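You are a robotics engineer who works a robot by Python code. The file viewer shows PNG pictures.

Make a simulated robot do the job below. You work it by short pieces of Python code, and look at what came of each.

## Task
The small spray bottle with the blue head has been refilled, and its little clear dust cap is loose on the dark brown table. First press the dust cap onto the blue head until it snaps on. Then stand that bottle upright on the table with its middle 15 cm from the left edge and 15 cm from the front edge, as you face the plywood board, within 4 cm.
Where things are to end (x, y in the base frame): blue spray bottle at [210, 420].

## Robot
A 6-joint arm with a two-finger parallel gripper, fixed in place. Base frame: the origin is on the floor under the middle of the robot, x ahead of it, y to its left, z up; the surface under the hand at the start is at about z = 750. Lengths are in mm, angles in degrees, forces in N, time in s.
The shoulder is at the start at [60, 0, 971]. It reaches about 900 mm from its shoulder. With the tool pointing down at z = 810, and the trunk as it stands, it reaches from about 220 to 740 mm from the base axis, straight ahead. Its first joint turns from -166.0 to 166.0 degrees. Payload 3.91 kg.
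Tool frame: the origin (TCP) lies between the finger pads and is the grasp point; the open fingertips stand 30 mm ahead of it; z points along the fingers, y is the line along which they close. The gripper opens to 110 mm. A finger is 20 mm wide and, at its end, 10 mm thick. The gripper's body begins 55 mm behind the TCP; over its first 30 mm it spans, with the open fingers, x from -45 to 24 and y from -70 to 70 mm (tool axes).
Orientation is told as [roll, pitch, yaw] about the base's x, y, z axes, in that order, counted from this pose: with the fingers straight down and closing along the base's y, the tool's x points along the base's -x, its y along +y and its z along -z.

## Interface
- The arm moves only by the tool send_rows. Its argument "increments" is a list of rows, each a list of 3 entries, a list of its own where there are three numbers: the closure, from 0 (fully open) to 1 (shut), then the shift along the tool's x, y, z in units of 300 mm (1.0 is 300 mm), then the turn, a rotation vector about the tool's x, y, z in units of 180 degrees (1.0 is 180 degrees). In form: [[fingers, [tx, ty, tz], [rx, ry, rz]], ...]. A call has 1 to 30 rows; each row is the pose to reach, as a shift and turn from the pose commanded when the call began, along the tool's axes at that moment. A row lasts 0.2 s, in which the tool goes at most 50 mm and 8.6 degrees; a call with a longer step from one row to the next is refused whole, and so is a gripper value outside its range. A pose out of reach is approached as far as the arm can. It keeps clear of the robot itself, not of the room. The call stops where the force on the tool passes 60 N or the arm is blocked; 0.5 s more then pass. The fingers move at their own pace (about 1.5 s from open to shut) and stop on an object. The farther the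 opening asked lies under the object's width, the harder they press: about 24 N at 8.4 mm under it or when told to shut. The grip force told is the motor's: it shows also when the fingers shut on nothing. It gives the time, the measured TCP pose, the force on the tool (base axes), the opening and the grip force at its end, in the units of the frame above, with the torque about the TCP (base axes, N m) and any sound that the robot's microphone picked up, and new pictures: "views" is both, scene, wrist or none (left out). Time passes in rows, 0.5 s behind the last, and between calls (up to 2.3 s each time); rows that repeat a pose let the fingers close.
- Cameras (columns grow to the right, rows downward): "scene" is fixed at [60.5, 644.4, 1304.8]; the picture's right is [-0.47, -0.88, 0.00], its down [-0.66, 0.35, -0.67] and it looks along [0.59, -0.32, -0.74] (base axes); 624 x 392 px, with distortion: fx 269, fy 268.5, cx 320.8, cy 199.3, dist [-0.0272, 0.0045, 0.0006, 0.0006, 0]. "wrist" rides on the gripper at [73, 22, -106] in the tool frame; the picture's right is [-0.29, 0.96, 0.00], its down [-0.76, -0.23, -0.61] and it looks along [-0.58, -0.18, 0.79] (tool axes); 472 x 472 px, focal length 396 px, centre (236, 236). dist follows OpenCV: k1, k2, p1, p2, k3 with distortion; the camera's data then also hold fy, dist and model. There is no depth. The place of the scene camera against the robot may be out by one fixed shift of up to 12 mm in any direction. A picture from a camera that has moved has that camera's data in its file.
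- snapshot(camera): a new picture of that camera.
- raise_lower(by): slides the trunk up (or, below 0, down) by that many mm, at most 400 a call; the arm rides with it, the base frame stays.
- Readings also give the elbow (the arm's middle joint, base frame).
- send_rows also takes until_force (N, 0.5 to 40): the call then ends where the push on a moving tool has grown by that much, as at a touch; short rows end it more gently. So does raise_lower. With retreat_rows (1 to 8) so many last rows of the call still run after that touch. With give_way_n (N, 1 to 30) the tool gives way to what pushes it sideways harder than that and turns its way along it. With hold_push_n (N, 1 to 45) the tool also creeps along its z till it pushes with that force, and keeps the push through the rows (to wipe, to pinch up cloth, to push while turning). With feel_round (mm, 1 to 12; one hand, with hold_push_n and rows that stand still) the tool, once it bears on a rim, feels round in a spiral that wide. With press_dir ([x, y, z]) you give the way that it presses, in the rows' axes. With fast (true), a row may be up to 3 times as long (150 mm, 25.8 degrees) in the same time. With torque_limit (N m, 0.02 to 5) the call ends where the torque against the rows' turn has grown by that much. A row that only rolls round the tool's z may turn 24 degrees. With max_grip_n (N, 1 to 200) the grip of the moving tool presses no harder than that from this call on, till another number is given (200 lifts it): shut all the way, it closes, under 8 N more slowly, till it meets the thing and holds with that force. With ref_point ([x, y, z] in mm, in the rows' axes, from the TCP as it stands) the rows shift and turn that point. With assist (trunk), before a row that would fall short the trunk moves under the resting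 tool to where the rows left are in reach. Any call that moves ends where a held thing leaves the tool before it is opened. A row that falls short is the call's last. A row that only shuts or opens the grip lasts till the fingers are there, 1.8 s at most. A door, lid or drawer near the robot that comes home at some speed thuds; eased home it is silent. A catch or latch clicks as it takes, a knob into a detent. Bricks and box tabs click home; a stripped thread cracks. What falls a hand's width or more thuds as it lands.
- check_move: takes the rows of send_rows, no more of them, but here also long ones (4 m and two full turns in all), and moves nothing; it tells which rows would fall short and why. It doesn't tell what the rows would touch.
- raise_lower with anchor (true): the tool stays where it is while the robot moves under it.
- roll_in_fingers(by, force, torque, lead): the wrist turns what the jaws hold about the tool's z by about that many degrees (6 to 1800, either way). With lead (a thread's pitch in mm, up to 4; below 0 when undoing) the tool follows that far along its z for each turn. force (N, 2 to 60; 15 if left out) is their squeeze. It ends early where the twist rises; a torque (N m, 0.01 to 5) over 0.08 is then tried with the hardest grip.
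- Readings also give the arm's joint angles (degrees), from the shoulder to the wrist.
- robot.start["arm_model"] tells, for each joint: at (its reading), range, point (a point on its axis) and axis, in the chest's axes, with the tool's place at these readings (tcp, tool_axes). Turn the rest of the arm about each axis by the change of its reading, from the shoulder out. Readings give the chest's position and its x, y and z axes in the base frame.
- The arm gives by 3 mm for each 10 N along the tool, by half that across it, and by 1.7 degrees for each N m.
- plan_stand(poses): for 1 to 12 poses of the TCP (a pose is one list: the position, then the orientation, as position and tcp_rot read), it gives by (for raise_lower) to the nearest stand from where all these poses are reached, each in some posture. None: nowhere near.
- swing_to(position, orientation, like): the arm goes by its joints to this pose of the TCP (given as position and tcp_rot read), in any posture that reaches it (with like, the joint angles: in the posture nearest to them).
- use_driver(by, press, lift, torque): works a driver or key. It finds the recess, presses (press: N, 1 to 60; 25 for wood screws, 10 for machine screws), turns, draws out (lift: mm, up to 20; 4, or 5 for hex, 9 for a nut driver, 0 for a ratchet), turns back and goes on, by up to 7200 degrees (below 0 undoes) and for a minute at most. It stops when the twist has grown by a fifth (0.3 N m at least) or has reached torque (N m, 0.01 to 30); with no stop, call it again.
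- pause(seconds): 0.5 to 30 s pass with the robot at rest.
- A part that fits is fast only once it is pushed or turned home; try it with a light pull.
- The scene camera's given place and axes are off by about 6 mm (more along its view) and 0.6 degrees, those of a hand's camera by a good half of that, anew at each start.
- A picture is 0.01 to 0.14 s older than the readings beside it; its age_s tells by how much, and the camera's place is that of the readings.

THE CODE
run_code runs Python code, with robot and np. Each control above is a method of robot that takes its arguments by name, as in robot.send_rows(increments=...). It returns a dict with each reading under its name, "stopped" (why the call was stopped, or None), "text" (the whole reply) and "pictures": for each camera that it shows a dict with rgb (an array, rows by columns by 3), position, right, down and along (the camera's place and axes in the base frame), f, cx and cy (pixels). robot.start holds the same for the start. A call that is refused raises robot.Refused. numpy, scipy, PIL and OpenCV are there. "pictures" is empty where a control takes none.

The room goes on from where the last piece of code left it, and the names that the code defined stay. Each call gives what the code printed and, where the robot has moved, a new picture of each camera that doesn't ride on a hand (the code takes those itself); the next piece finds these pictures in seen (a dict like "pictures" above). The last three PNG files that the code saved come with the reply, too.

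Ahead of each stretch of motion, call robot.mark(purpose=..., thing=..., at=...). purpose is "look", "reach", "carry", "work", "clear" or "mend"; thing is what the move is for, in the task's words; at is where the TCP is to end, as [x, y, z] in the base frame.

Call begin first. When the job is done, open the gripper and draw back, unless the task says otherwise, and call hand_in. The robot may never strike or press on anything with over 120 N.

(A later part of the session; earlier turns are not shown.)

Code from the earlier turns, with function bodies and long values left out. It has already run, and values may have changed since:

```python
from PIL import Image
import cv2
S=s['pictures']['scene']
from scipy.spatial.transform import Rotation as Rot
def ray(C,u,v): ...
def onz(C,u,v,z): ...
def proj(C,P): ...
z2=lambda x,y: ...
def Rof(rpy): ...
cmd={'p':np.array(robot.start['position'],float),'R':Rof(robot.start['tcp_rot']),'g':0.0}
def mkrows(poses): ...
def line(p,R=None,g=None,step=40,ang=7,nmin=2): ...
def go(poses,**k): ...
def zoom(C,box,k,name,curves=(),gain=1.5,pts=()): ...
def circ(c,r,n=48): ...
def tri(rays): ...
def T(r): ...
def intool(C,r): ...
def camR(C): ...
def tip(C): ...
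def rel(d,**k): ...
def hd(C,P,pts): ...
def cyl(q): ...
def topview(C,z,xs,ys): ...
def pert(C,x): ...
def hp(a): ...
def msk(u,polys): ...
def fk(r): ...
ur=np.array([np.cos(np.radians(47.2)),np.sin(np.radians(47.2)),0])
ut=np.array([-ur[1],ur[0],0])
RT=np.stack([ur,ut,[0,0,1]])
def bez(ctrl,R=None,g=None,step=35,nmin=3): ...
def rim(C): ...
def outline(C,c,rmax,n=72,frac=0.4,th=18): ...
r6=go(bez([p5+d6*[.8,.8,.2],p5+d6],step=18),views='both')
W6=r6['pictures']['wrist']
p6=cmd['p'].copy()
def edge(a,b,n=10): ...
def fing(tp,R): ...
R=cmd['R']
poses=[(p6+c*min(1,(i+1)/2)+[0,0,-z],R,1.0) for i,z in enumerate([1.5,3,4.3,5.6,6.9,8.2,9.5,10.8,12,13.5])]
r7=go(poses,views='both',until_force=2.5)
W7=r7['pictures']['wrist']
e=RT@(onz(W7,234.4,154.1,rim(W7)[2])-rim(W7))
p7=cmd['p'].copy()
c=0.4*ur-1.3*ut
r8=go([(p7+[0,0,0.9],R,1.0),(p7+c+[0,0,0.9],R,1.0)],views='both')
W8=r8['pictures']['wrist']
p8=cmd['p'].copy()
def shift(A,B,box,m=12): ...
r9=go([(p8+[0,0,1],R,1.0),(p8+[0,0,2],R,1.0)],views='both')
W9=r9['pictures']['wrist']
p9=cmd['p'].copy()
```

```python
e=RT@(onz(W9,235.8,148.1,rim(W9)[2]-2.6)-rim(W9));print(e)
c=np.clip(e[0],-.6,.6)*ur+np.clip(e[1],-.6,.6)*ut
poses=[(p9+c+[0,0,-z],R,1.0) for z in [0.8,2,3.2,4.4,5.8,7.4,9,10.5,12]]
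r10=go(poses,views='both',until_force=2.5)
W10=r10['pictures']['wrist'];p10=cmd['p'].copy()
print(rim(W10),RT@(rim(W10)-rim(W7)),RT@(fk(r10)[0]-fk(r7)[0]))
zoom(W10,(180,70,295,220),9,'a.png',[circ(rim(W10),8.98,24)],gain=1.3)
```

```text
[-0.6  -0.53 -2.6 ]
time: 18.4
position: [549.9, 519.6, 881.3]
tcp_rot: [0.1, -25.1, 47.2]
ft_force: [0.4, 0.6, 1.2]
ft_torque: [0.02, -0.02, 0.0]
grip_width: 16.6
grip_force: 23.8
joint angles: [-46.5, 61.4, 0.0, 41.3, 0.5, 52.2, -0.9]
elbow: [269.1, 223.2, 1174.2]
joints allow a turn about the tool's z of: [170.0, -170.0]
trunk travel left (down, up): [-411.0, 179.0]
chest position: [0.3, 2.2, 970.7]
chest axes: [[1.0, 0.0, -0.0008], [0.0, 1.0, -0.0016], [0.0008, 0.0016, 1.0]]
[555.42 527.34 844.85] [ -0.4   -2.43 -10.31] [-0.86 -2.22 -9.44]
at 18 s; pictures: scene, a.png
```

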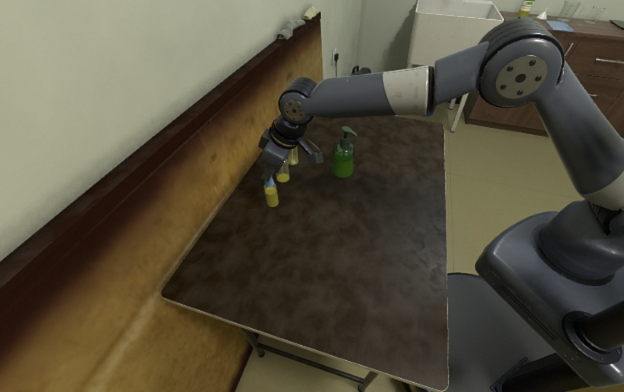

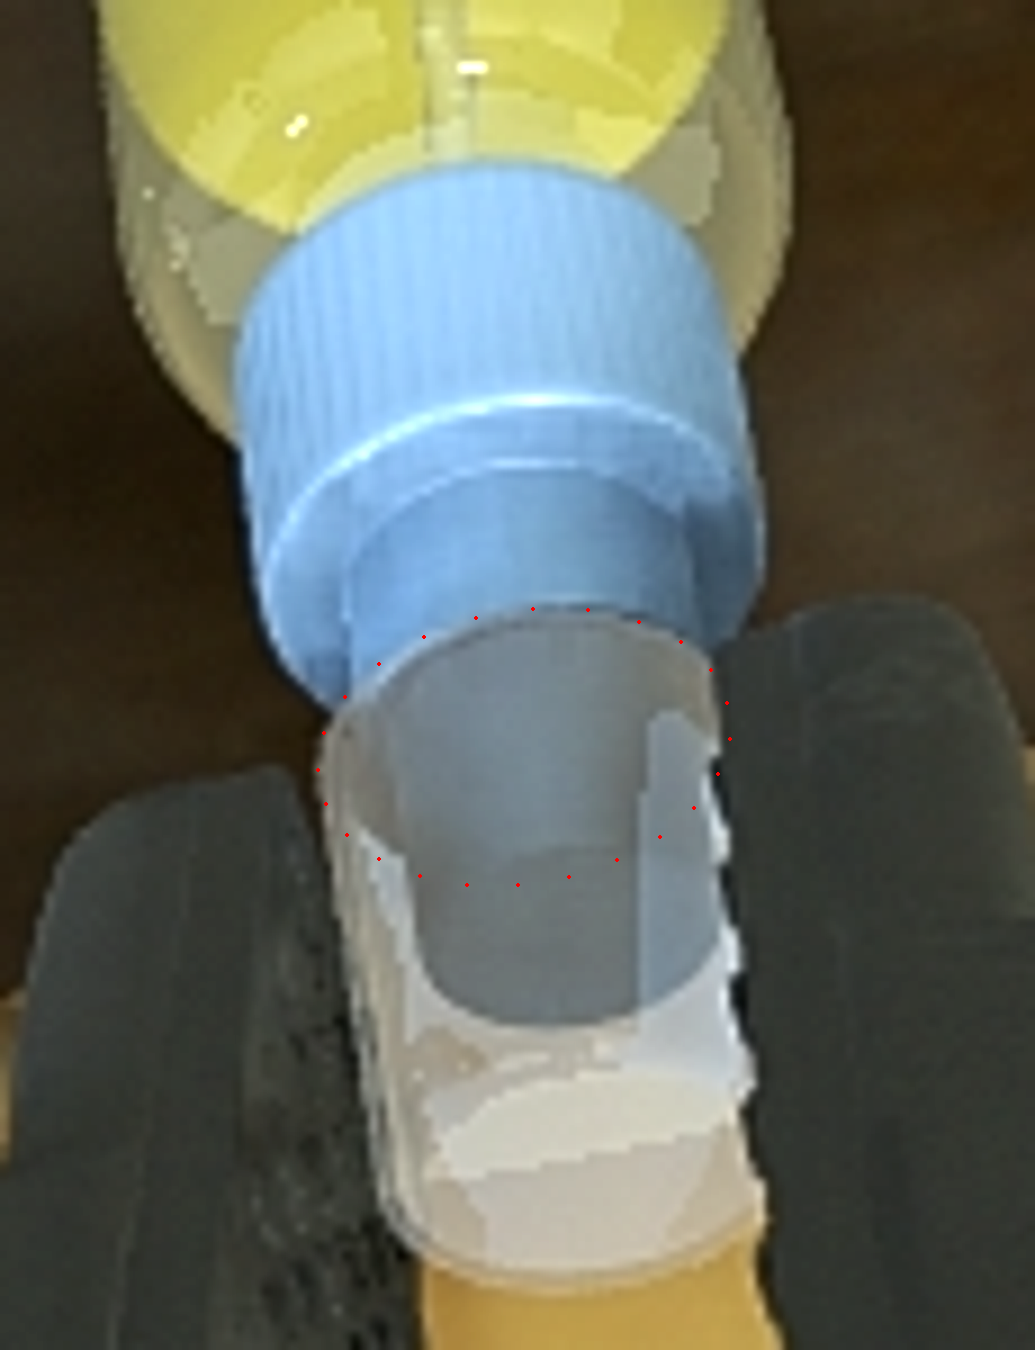

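```python
c=0.2*ut
poses=[(p10+c+[0,0,-z],R,1.0) for z in np.arange(1,15.1,1.0)]
r11=go(poses,views='both',until_force=14)
W11=r11['pictures']['wrist']
print(rim(W11),RT@(rim(W11)-rim(W7)),RT@(fk(r11)[0]-fk(r7)[0]))
zoom(W11,(180,70,295,220),9,'a.png',[circ(rim(W11),8.98,24)],gain=1.5)
```

```text
time: 21.6
position: [552.1, 522.1, 870.9]
tcp_rot: [0.1, -25.4, 47.1]
ft_force: [-1.2, -0.7, 8.3]
ft_torque: [0.06, 0.04, -0.04]
grip_width: 16.6
grip_force: 24.0
joint angles: [-46.5, 62.1, 0.0, 41.8, 0.6, 50.8, -1.0]
elbow: [269.2, 224.5, 1167.5]
joints allow a turn about the tool's z of: [170.0, -170.0]
trunk travel left (down, up): [-411.0, 179.0]
chest position: [-0.1, 1.9, 970.8]
chest axes: [[1.0, 0.0, -0.0004], [0.0, 1.0, -0.0013], [0.0004, 0.0013, 1.0]]
heard: snap
[555.9  528.69 836.24] [  0.92  -1.87 -18.93] [ -0.    -1.98 -19.58]
at 22 s; pictures: scene, a.png
```

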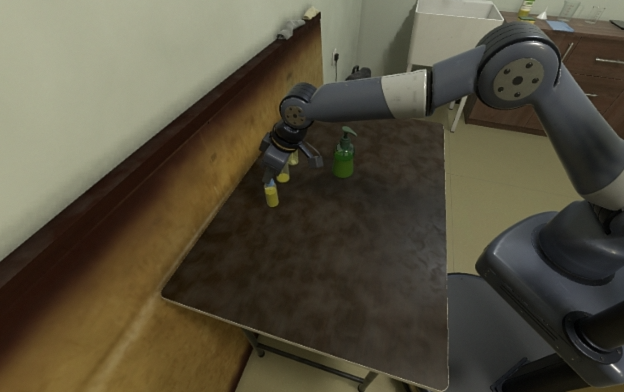

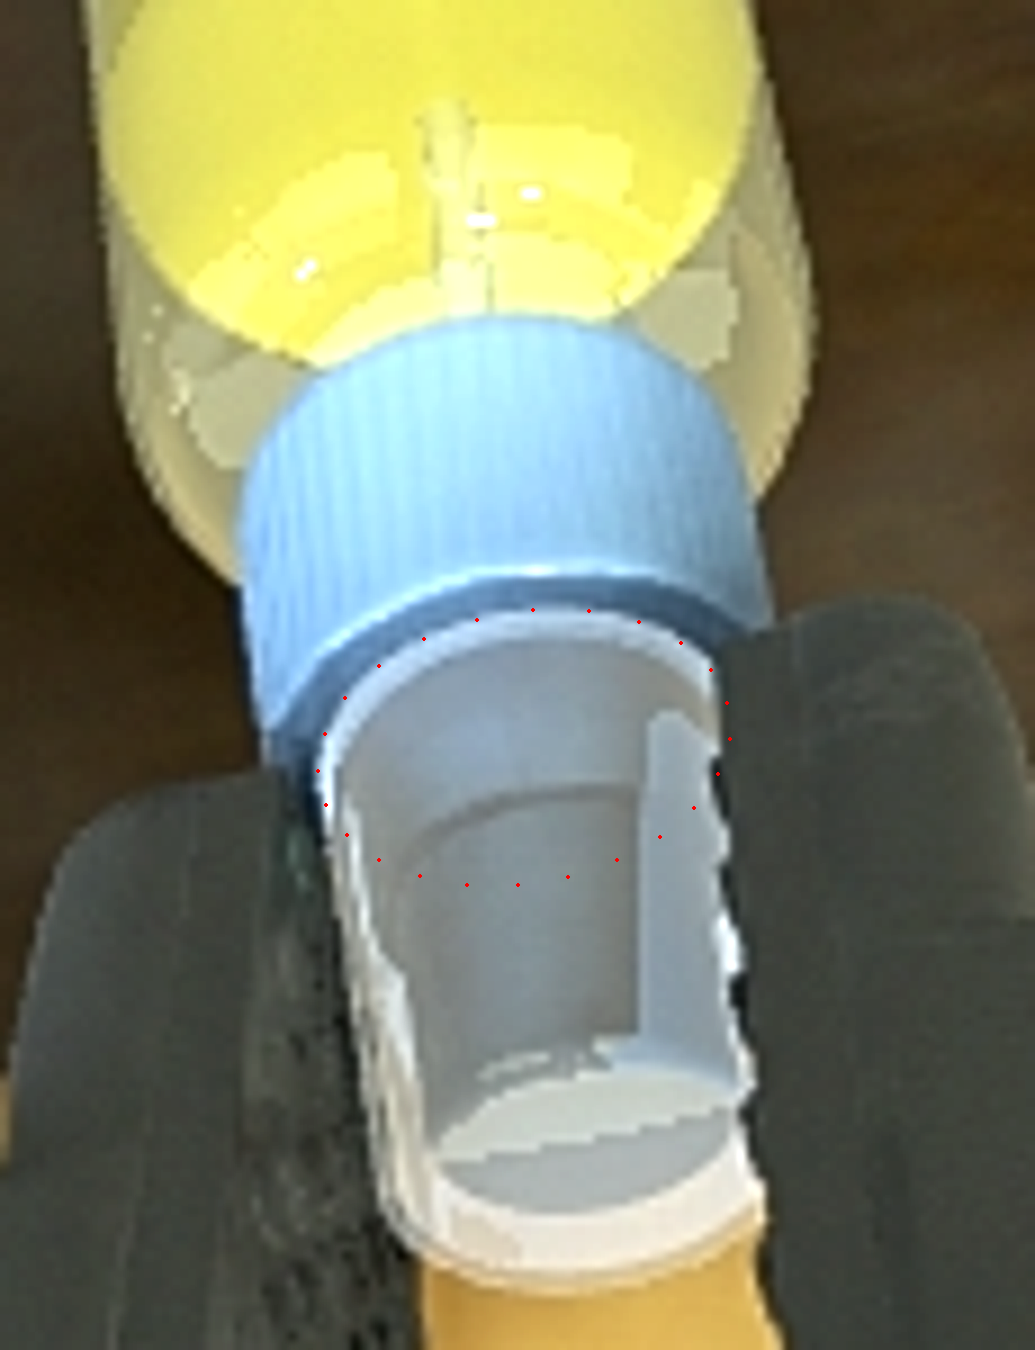

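```python
p11=cmd['p'].copy()
robot.mark(purpose='work',thing='clear dust cap (light pull)',at=list(map(float,p11+[0,0,12])))
r12=go(line(p11+[0,0,12],nmin=5),views='both')
W12=r12['pictures']['wrist']
print(rim(W12),RT@(fk(r12)[0]-fk(r11)[0]),shift(W11,W12,(195,70,265,130)),shift(W11,W12,(25,190,75,280),m=22))
zoom(W12,(180,70,295,220),9,'a.png',gain=1.5)
Image.fromarray(W12['rgb']).resize((944,944),Image.BICUBIC).save('w.png')
```

```text
time: 22.9
position: [551.8, 520.3, 879.6]
tcp_rot: [0.1, -25.0, 47.2]
ft_force: [0.5, 0.6, -0.3]
ft_torque: [0.0, 0.01, -0.02]
grip_width: 16.6
grip_force: 24.0
joint angles: [-46.5, 61.7, 0.0, 41.2, 0.5, 52.0, -1.0]
elbow: [271.4, 223.5, 1168.6]
joints allow a turn about the tool's z of: [170.0, -170.0]
trunk travel left (down, up): [-411.0, 179.0]
chest position: [0.4, 2.2, 970.7]
chest axes: [[1.0, 0.0, -0.0009], [0.0, 1.0, -0.0016], [0.0009, 0.0016, 1.0]]
[555.77 527.6  843.07] [-0.17 -0.25  7.42] [0.01 0.15 0.99] [  3.18 -12.58   0.93]
at 23 s; pictures: scene, a.png, w.png
```

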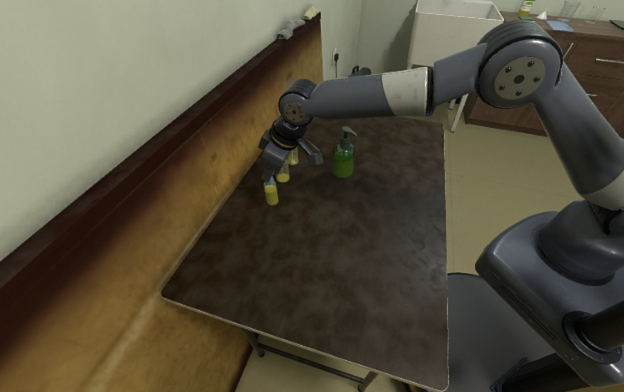

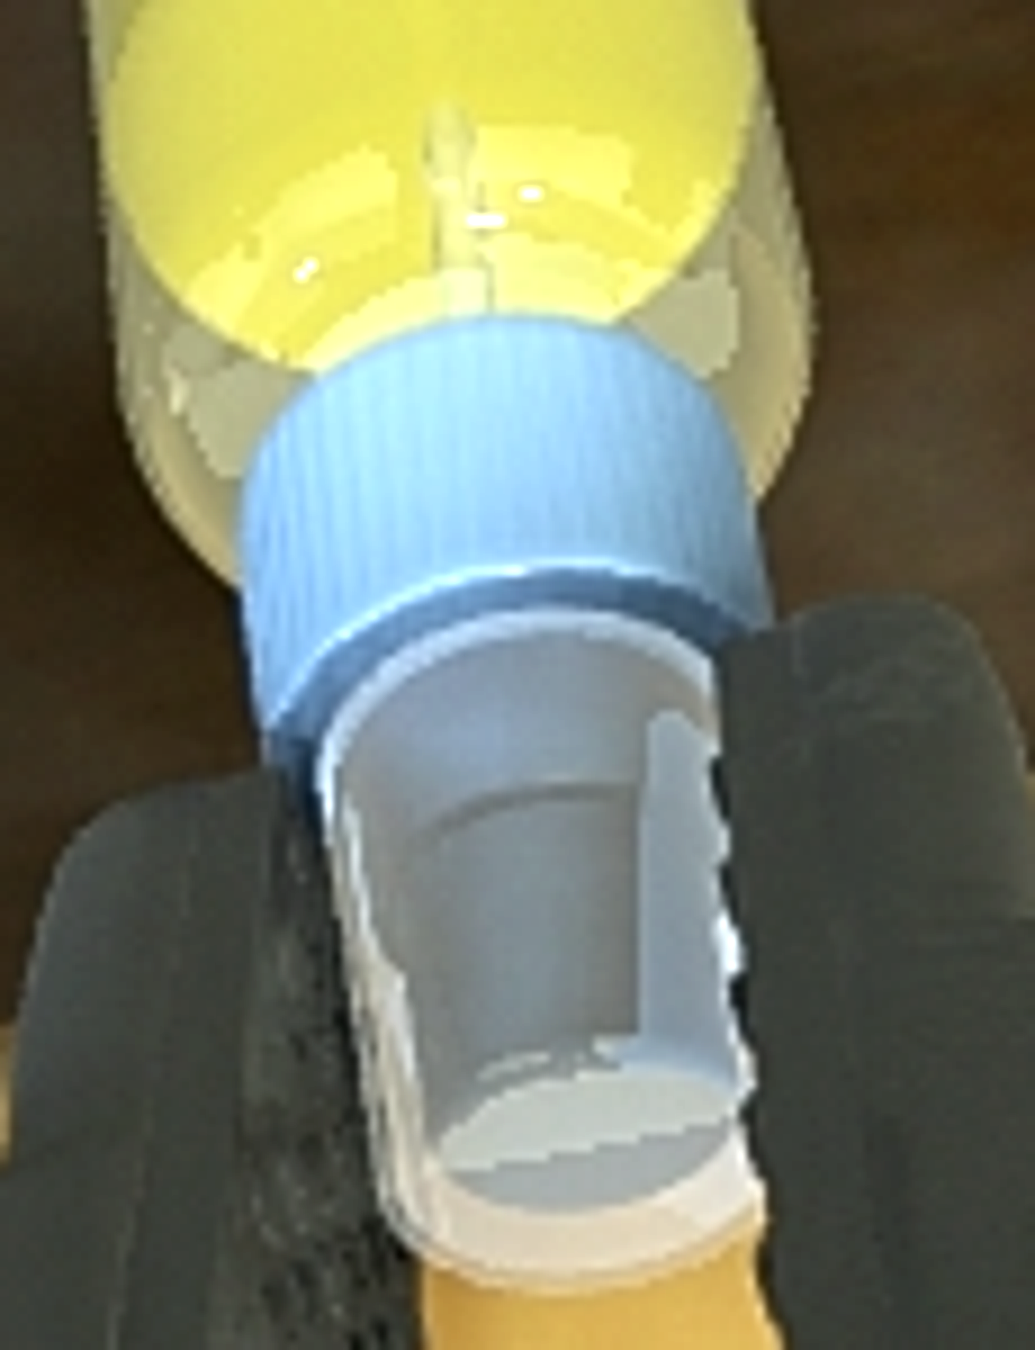

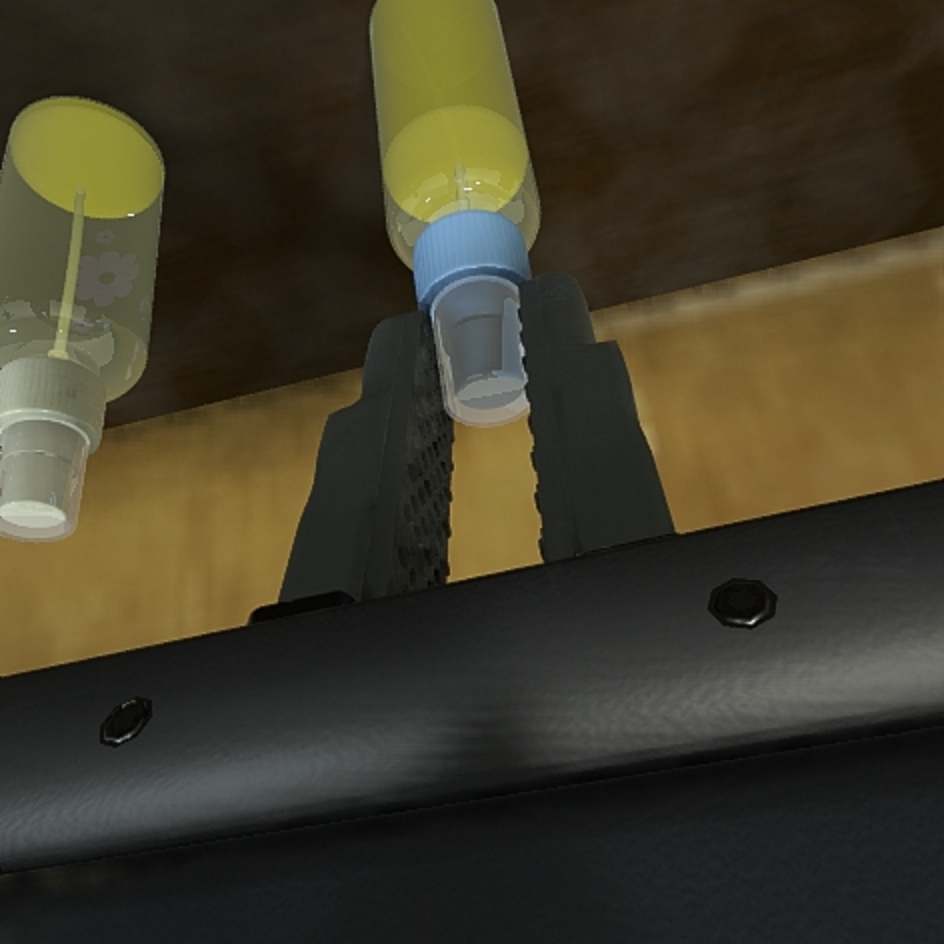

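```python
cmd['p']=np.array([551.3,520.5,878.8]);p12=cmd['p'].copy()
Rz=Rot.from_euler('z',13,degrees=True).as_matrix();Rn=Rz@cmd['R']
off=Rz@np.array([4.2,7.5,0])
pT=np.array([210.5,420.5,878.8])-off
poses=bez([p12+[-25,-8,25],pT+[25,8,25],pT],R=Rn,step=32)
ck=robot.check_move(increments=mkrows(poses));print(len(poses),ck['text'])
if 'every row is in reach' in ck['text']:
    robot.mark(purpose='carry',thing='blue spray bottle',at=list(map(float,pT+[0,0,-8])))
    r13=go(poses,views='both')
    W13=r13['pictures']['wrist']
    print(rim(W13),shift(W12,W13,(195,70,265,130)))
    Image.fromarray(W13['rgb']).resize((944,944),Image.BICUBIC).save('w.png')
```

```text
18 every row is in reach
time: 26.9
position: [205.4, 413.1, 880.0]
tcp_rot: [0.0, -25.0, 59.9]
ft_force: [0.3, 0.7, -0.6]
ft_torque: [0.05, 0.02, -0.02]
grip_width: 16.6
grip_force: 24.7
joint angles: [-73.0, 24.7, 0.0, 107.5, -13.3, 24.0, 24.2]
elbow: [96.1, 117.1, 1314.5]
joints allow a turn about the tool's z of: [150.0, -190.0]
trunk travel left (down, up): [-411.0, 179.0]
chest position: [-0.5, 1.8, 970.8]
chest axes: [[1.0, 0.0, 0.0], [0.0, 1.0, -0.0013], [0.0, 0.0013, 1.0]]
[208.47 422.35 844.79] [-0.04 -0.07  0.85]
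at 27 s; pictures: scene, w.png
```

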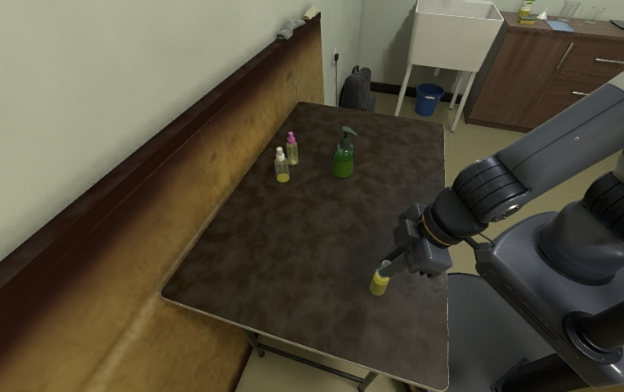

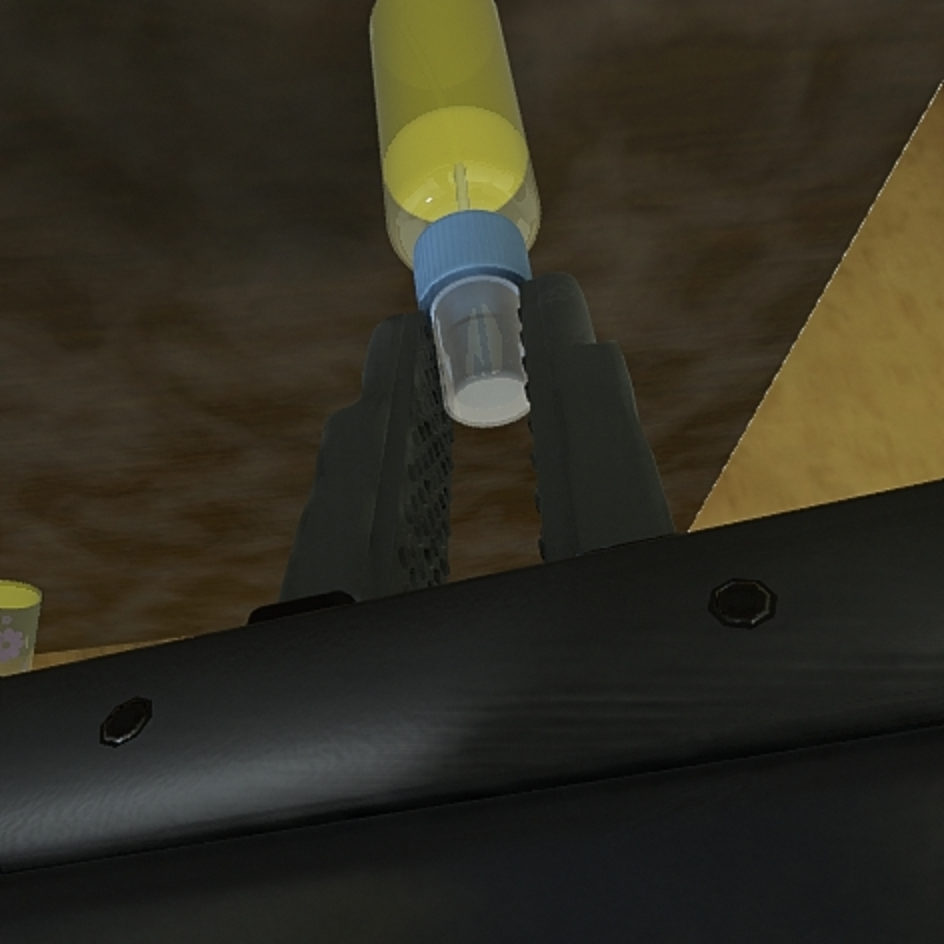

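```python
p13=cmd['p'].copy();R=cmd['R']
r14=go([(p13+[0,0,-z],R,1.0) for z in [2,4.2,6,7.5,8.8,10,11.2,12.4,13.6]],views='both',until_force=2.5)
W14=r14['pictures']['wrist'];print(rim(W14),fk(r14)[0]-fk(r13)[0],shift(W13,W14,(190,14,265,130)))
```

```text
time: 28.7
position: [206.6, 415.0, 872.4]
tcp_rot: [0.0, -25.0, 59.9]
ft_force: [0.1, 0.2, -0.2]
ft_torque: [-0.01, -0.01, 0.0]
grip_width: 16.6
grip_force: 23.5
joint angles: [-73.0, 25.7, 0.0, 107.9, -14.2, 22.6, 25.1]
elbow: [98.5, 123.5, 1312.9]
joints allow a turn about the tool's z of: [150.0, -200.0]
trunk travel left (down, up): [-411.0, 179.0]
chest position: [-0.5, 1.8, 970.7]
chest axes: [[1.0, 0.0, 0.0], [0.0, 1.0, -0.0013], [0.0, 0.0013, 1.0]]
stopped in row 6: the force on the tool changed by as much as was asked; the commanded pose now lies on the row's line, as far along as the tool got
[209.44 423.35 836.27] [ 0.14 -0.03 -7.66] [0.03 0.01 1.  ]
at 29 s; pictures: scene
```

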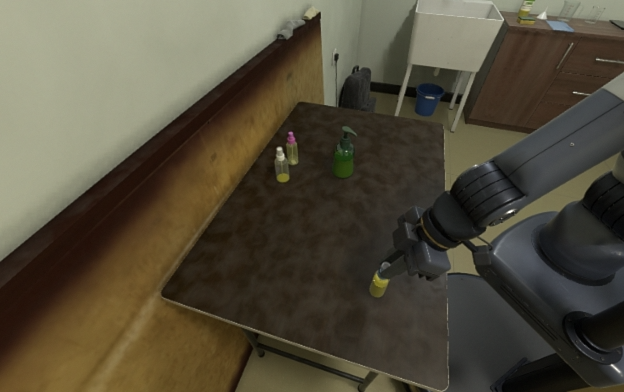

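```python
cmd['p']=p13+[0,0,-7.7];p14=cmd['p'].copy();R=cmd['R']
pe=p14-40*R[:,2]+[0,0,80]
cmd['g']=0.6
poses=[(p14,R,0.85),(p14,R,0.78),(p14,R,0.6)]+line(pe,g=0.0,step=30)
ck=robot.check_move(increments=mkrows(poses));print(ck['text'])
if 'every row is in reach' in ck['text']:
    robot.mark(purpose='clear',thing='blue spray bottle',at=list(map(float,pe)))
    r15=go(poses,views='both')
    W15=r15['pictures']['wrist'];S15=r15['pictures']['scene']
    Image.fromarray(W15['rgb']).resize((1180,1180),Image.BICUBIC).save('w.png')
    zoom(S15,(350,245,415,310),16,'a.png',[circ([210,420,748],16,24),circ([210,420,858],9,16)])
```

```text
every row is in reach
time: 32.1
position: [197.9, 401.0, 991.0]
tcp_rot: [-0.2, -25.0, 60.0]
ft_force: [-0.4, 0.5, 0.2]
ft_torque: [0.02, -0.01, 0.05]
grip_width: 110.1
grip_force: 0.1
joint angles: [-73.9, 10.8, 0.0, 102.0, -8.7, 43.1, 19.1]
elbow: [72.7, 36.8, 1335.5]
joints allow a turn about the tool's z of: [150.0, -190.0]
trunk travel left (down, up): [-411.0, 179.0]
chest position: [-0.6, 1.6, 970.8]
chest axes: [[1.0, 0.0, 0.0001], [0.0, 1.0, -0.0011], [-0.0001, 0.0011, 1.0]]
at 32 s; pictures: scene, w.png, a.png
```

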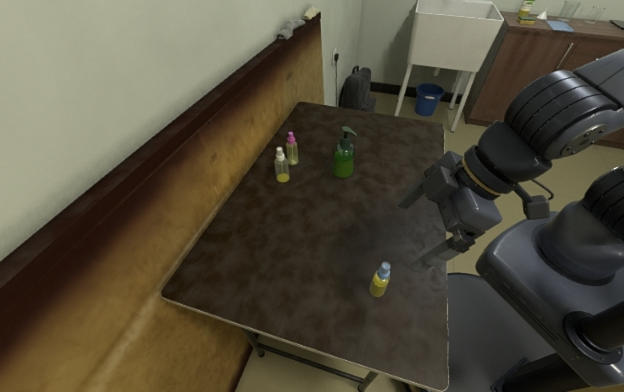

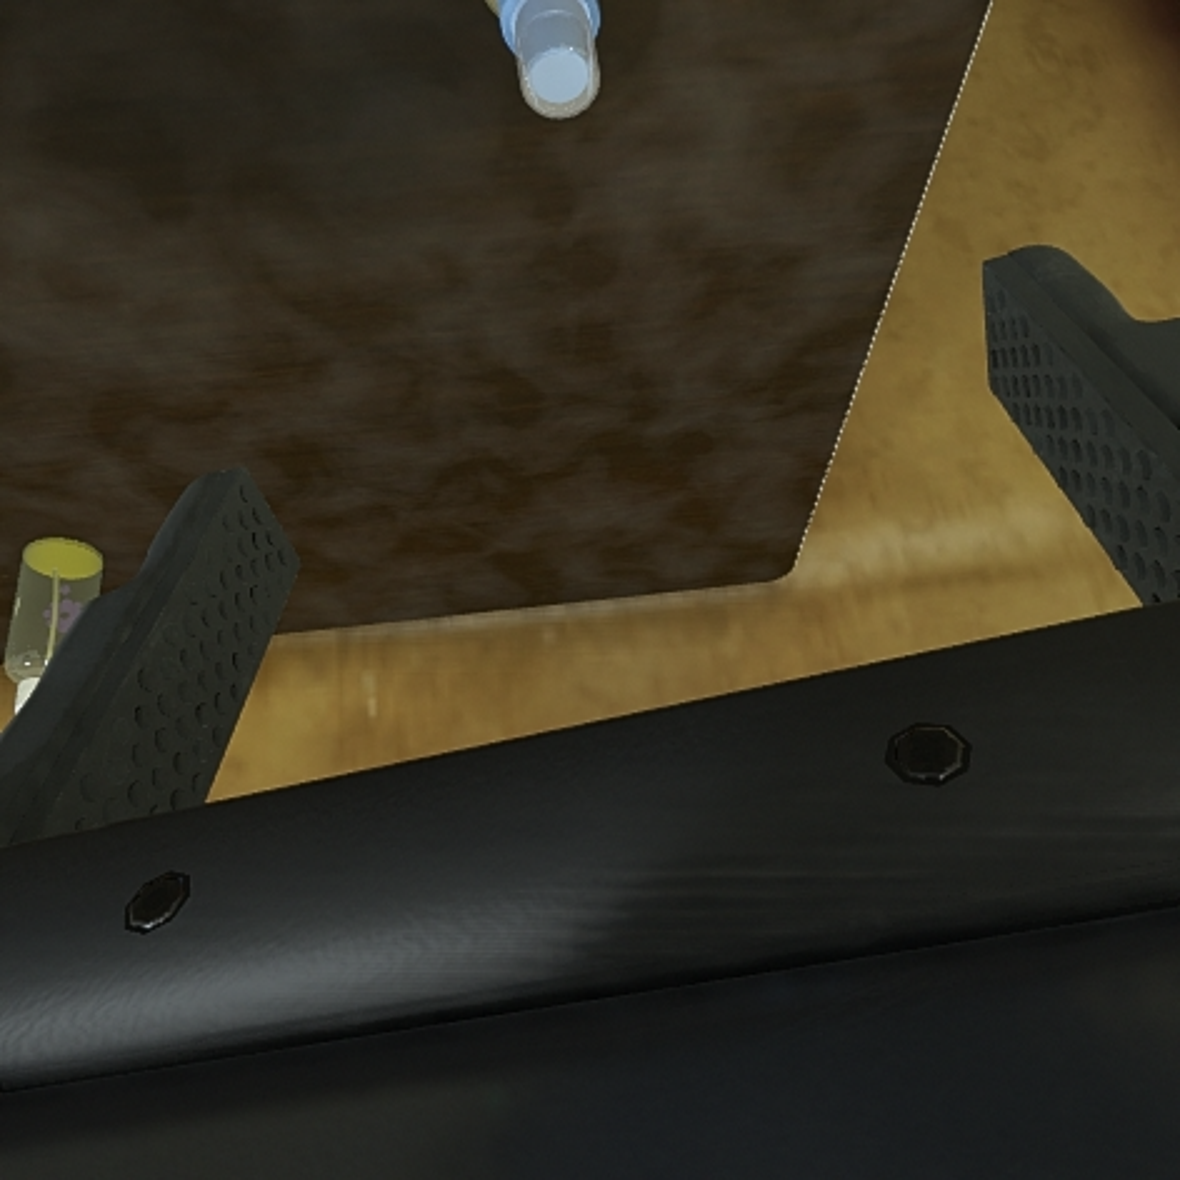

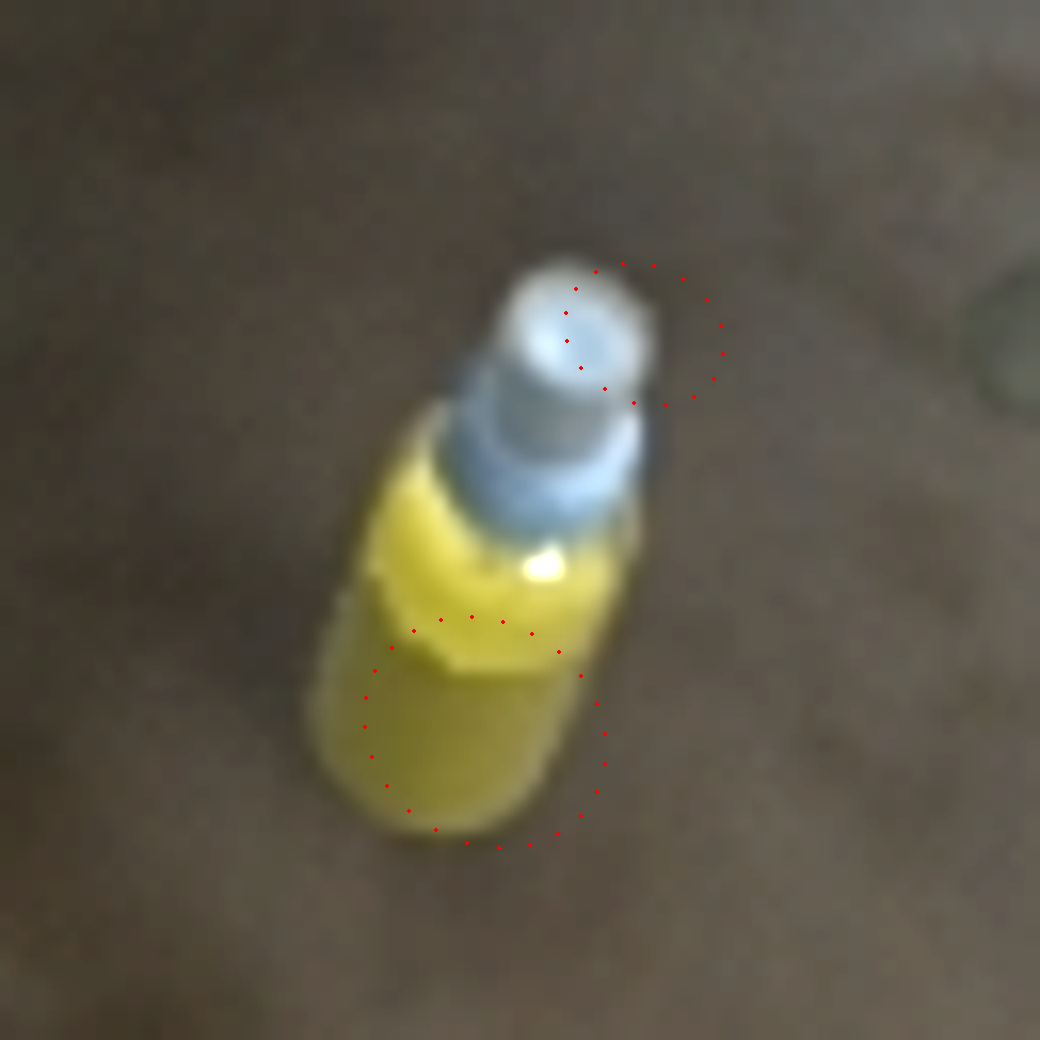

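```python
b=onz(S15,350+432/16,245+722/16,748);print('scene',b,'wrist',onz(W15,559/2.5,82/2.5,858))
def dl(a,c):
    a=onz(S15,a[0]/3,a[1]/3,748);c=onz(S15,c[0]/3,c[1]/3,748);return np.linalg.norm(np.cross(b-a,c-a))/np.linalg.norm(c-a)
print('left',dl((500,897),(1310,1170)),'front',dl((1331,390),(1345,1140)))
print(shift(S,S15,(272,128,302,185)),shift(S,S15,(330,124,360,180)))
```

```text
scene [214.36 425.48 748.  ] wrist [207.84 421.61 858.  ]
left 148.49317277946776 front 145.1740182760998
[-0.   -0.    0.96] [ 0.03 -0.04  0.97]
at 32 s; pictures: none, as the robot has not moved
```

Request:
hand_in()

```text
Handed in.
```

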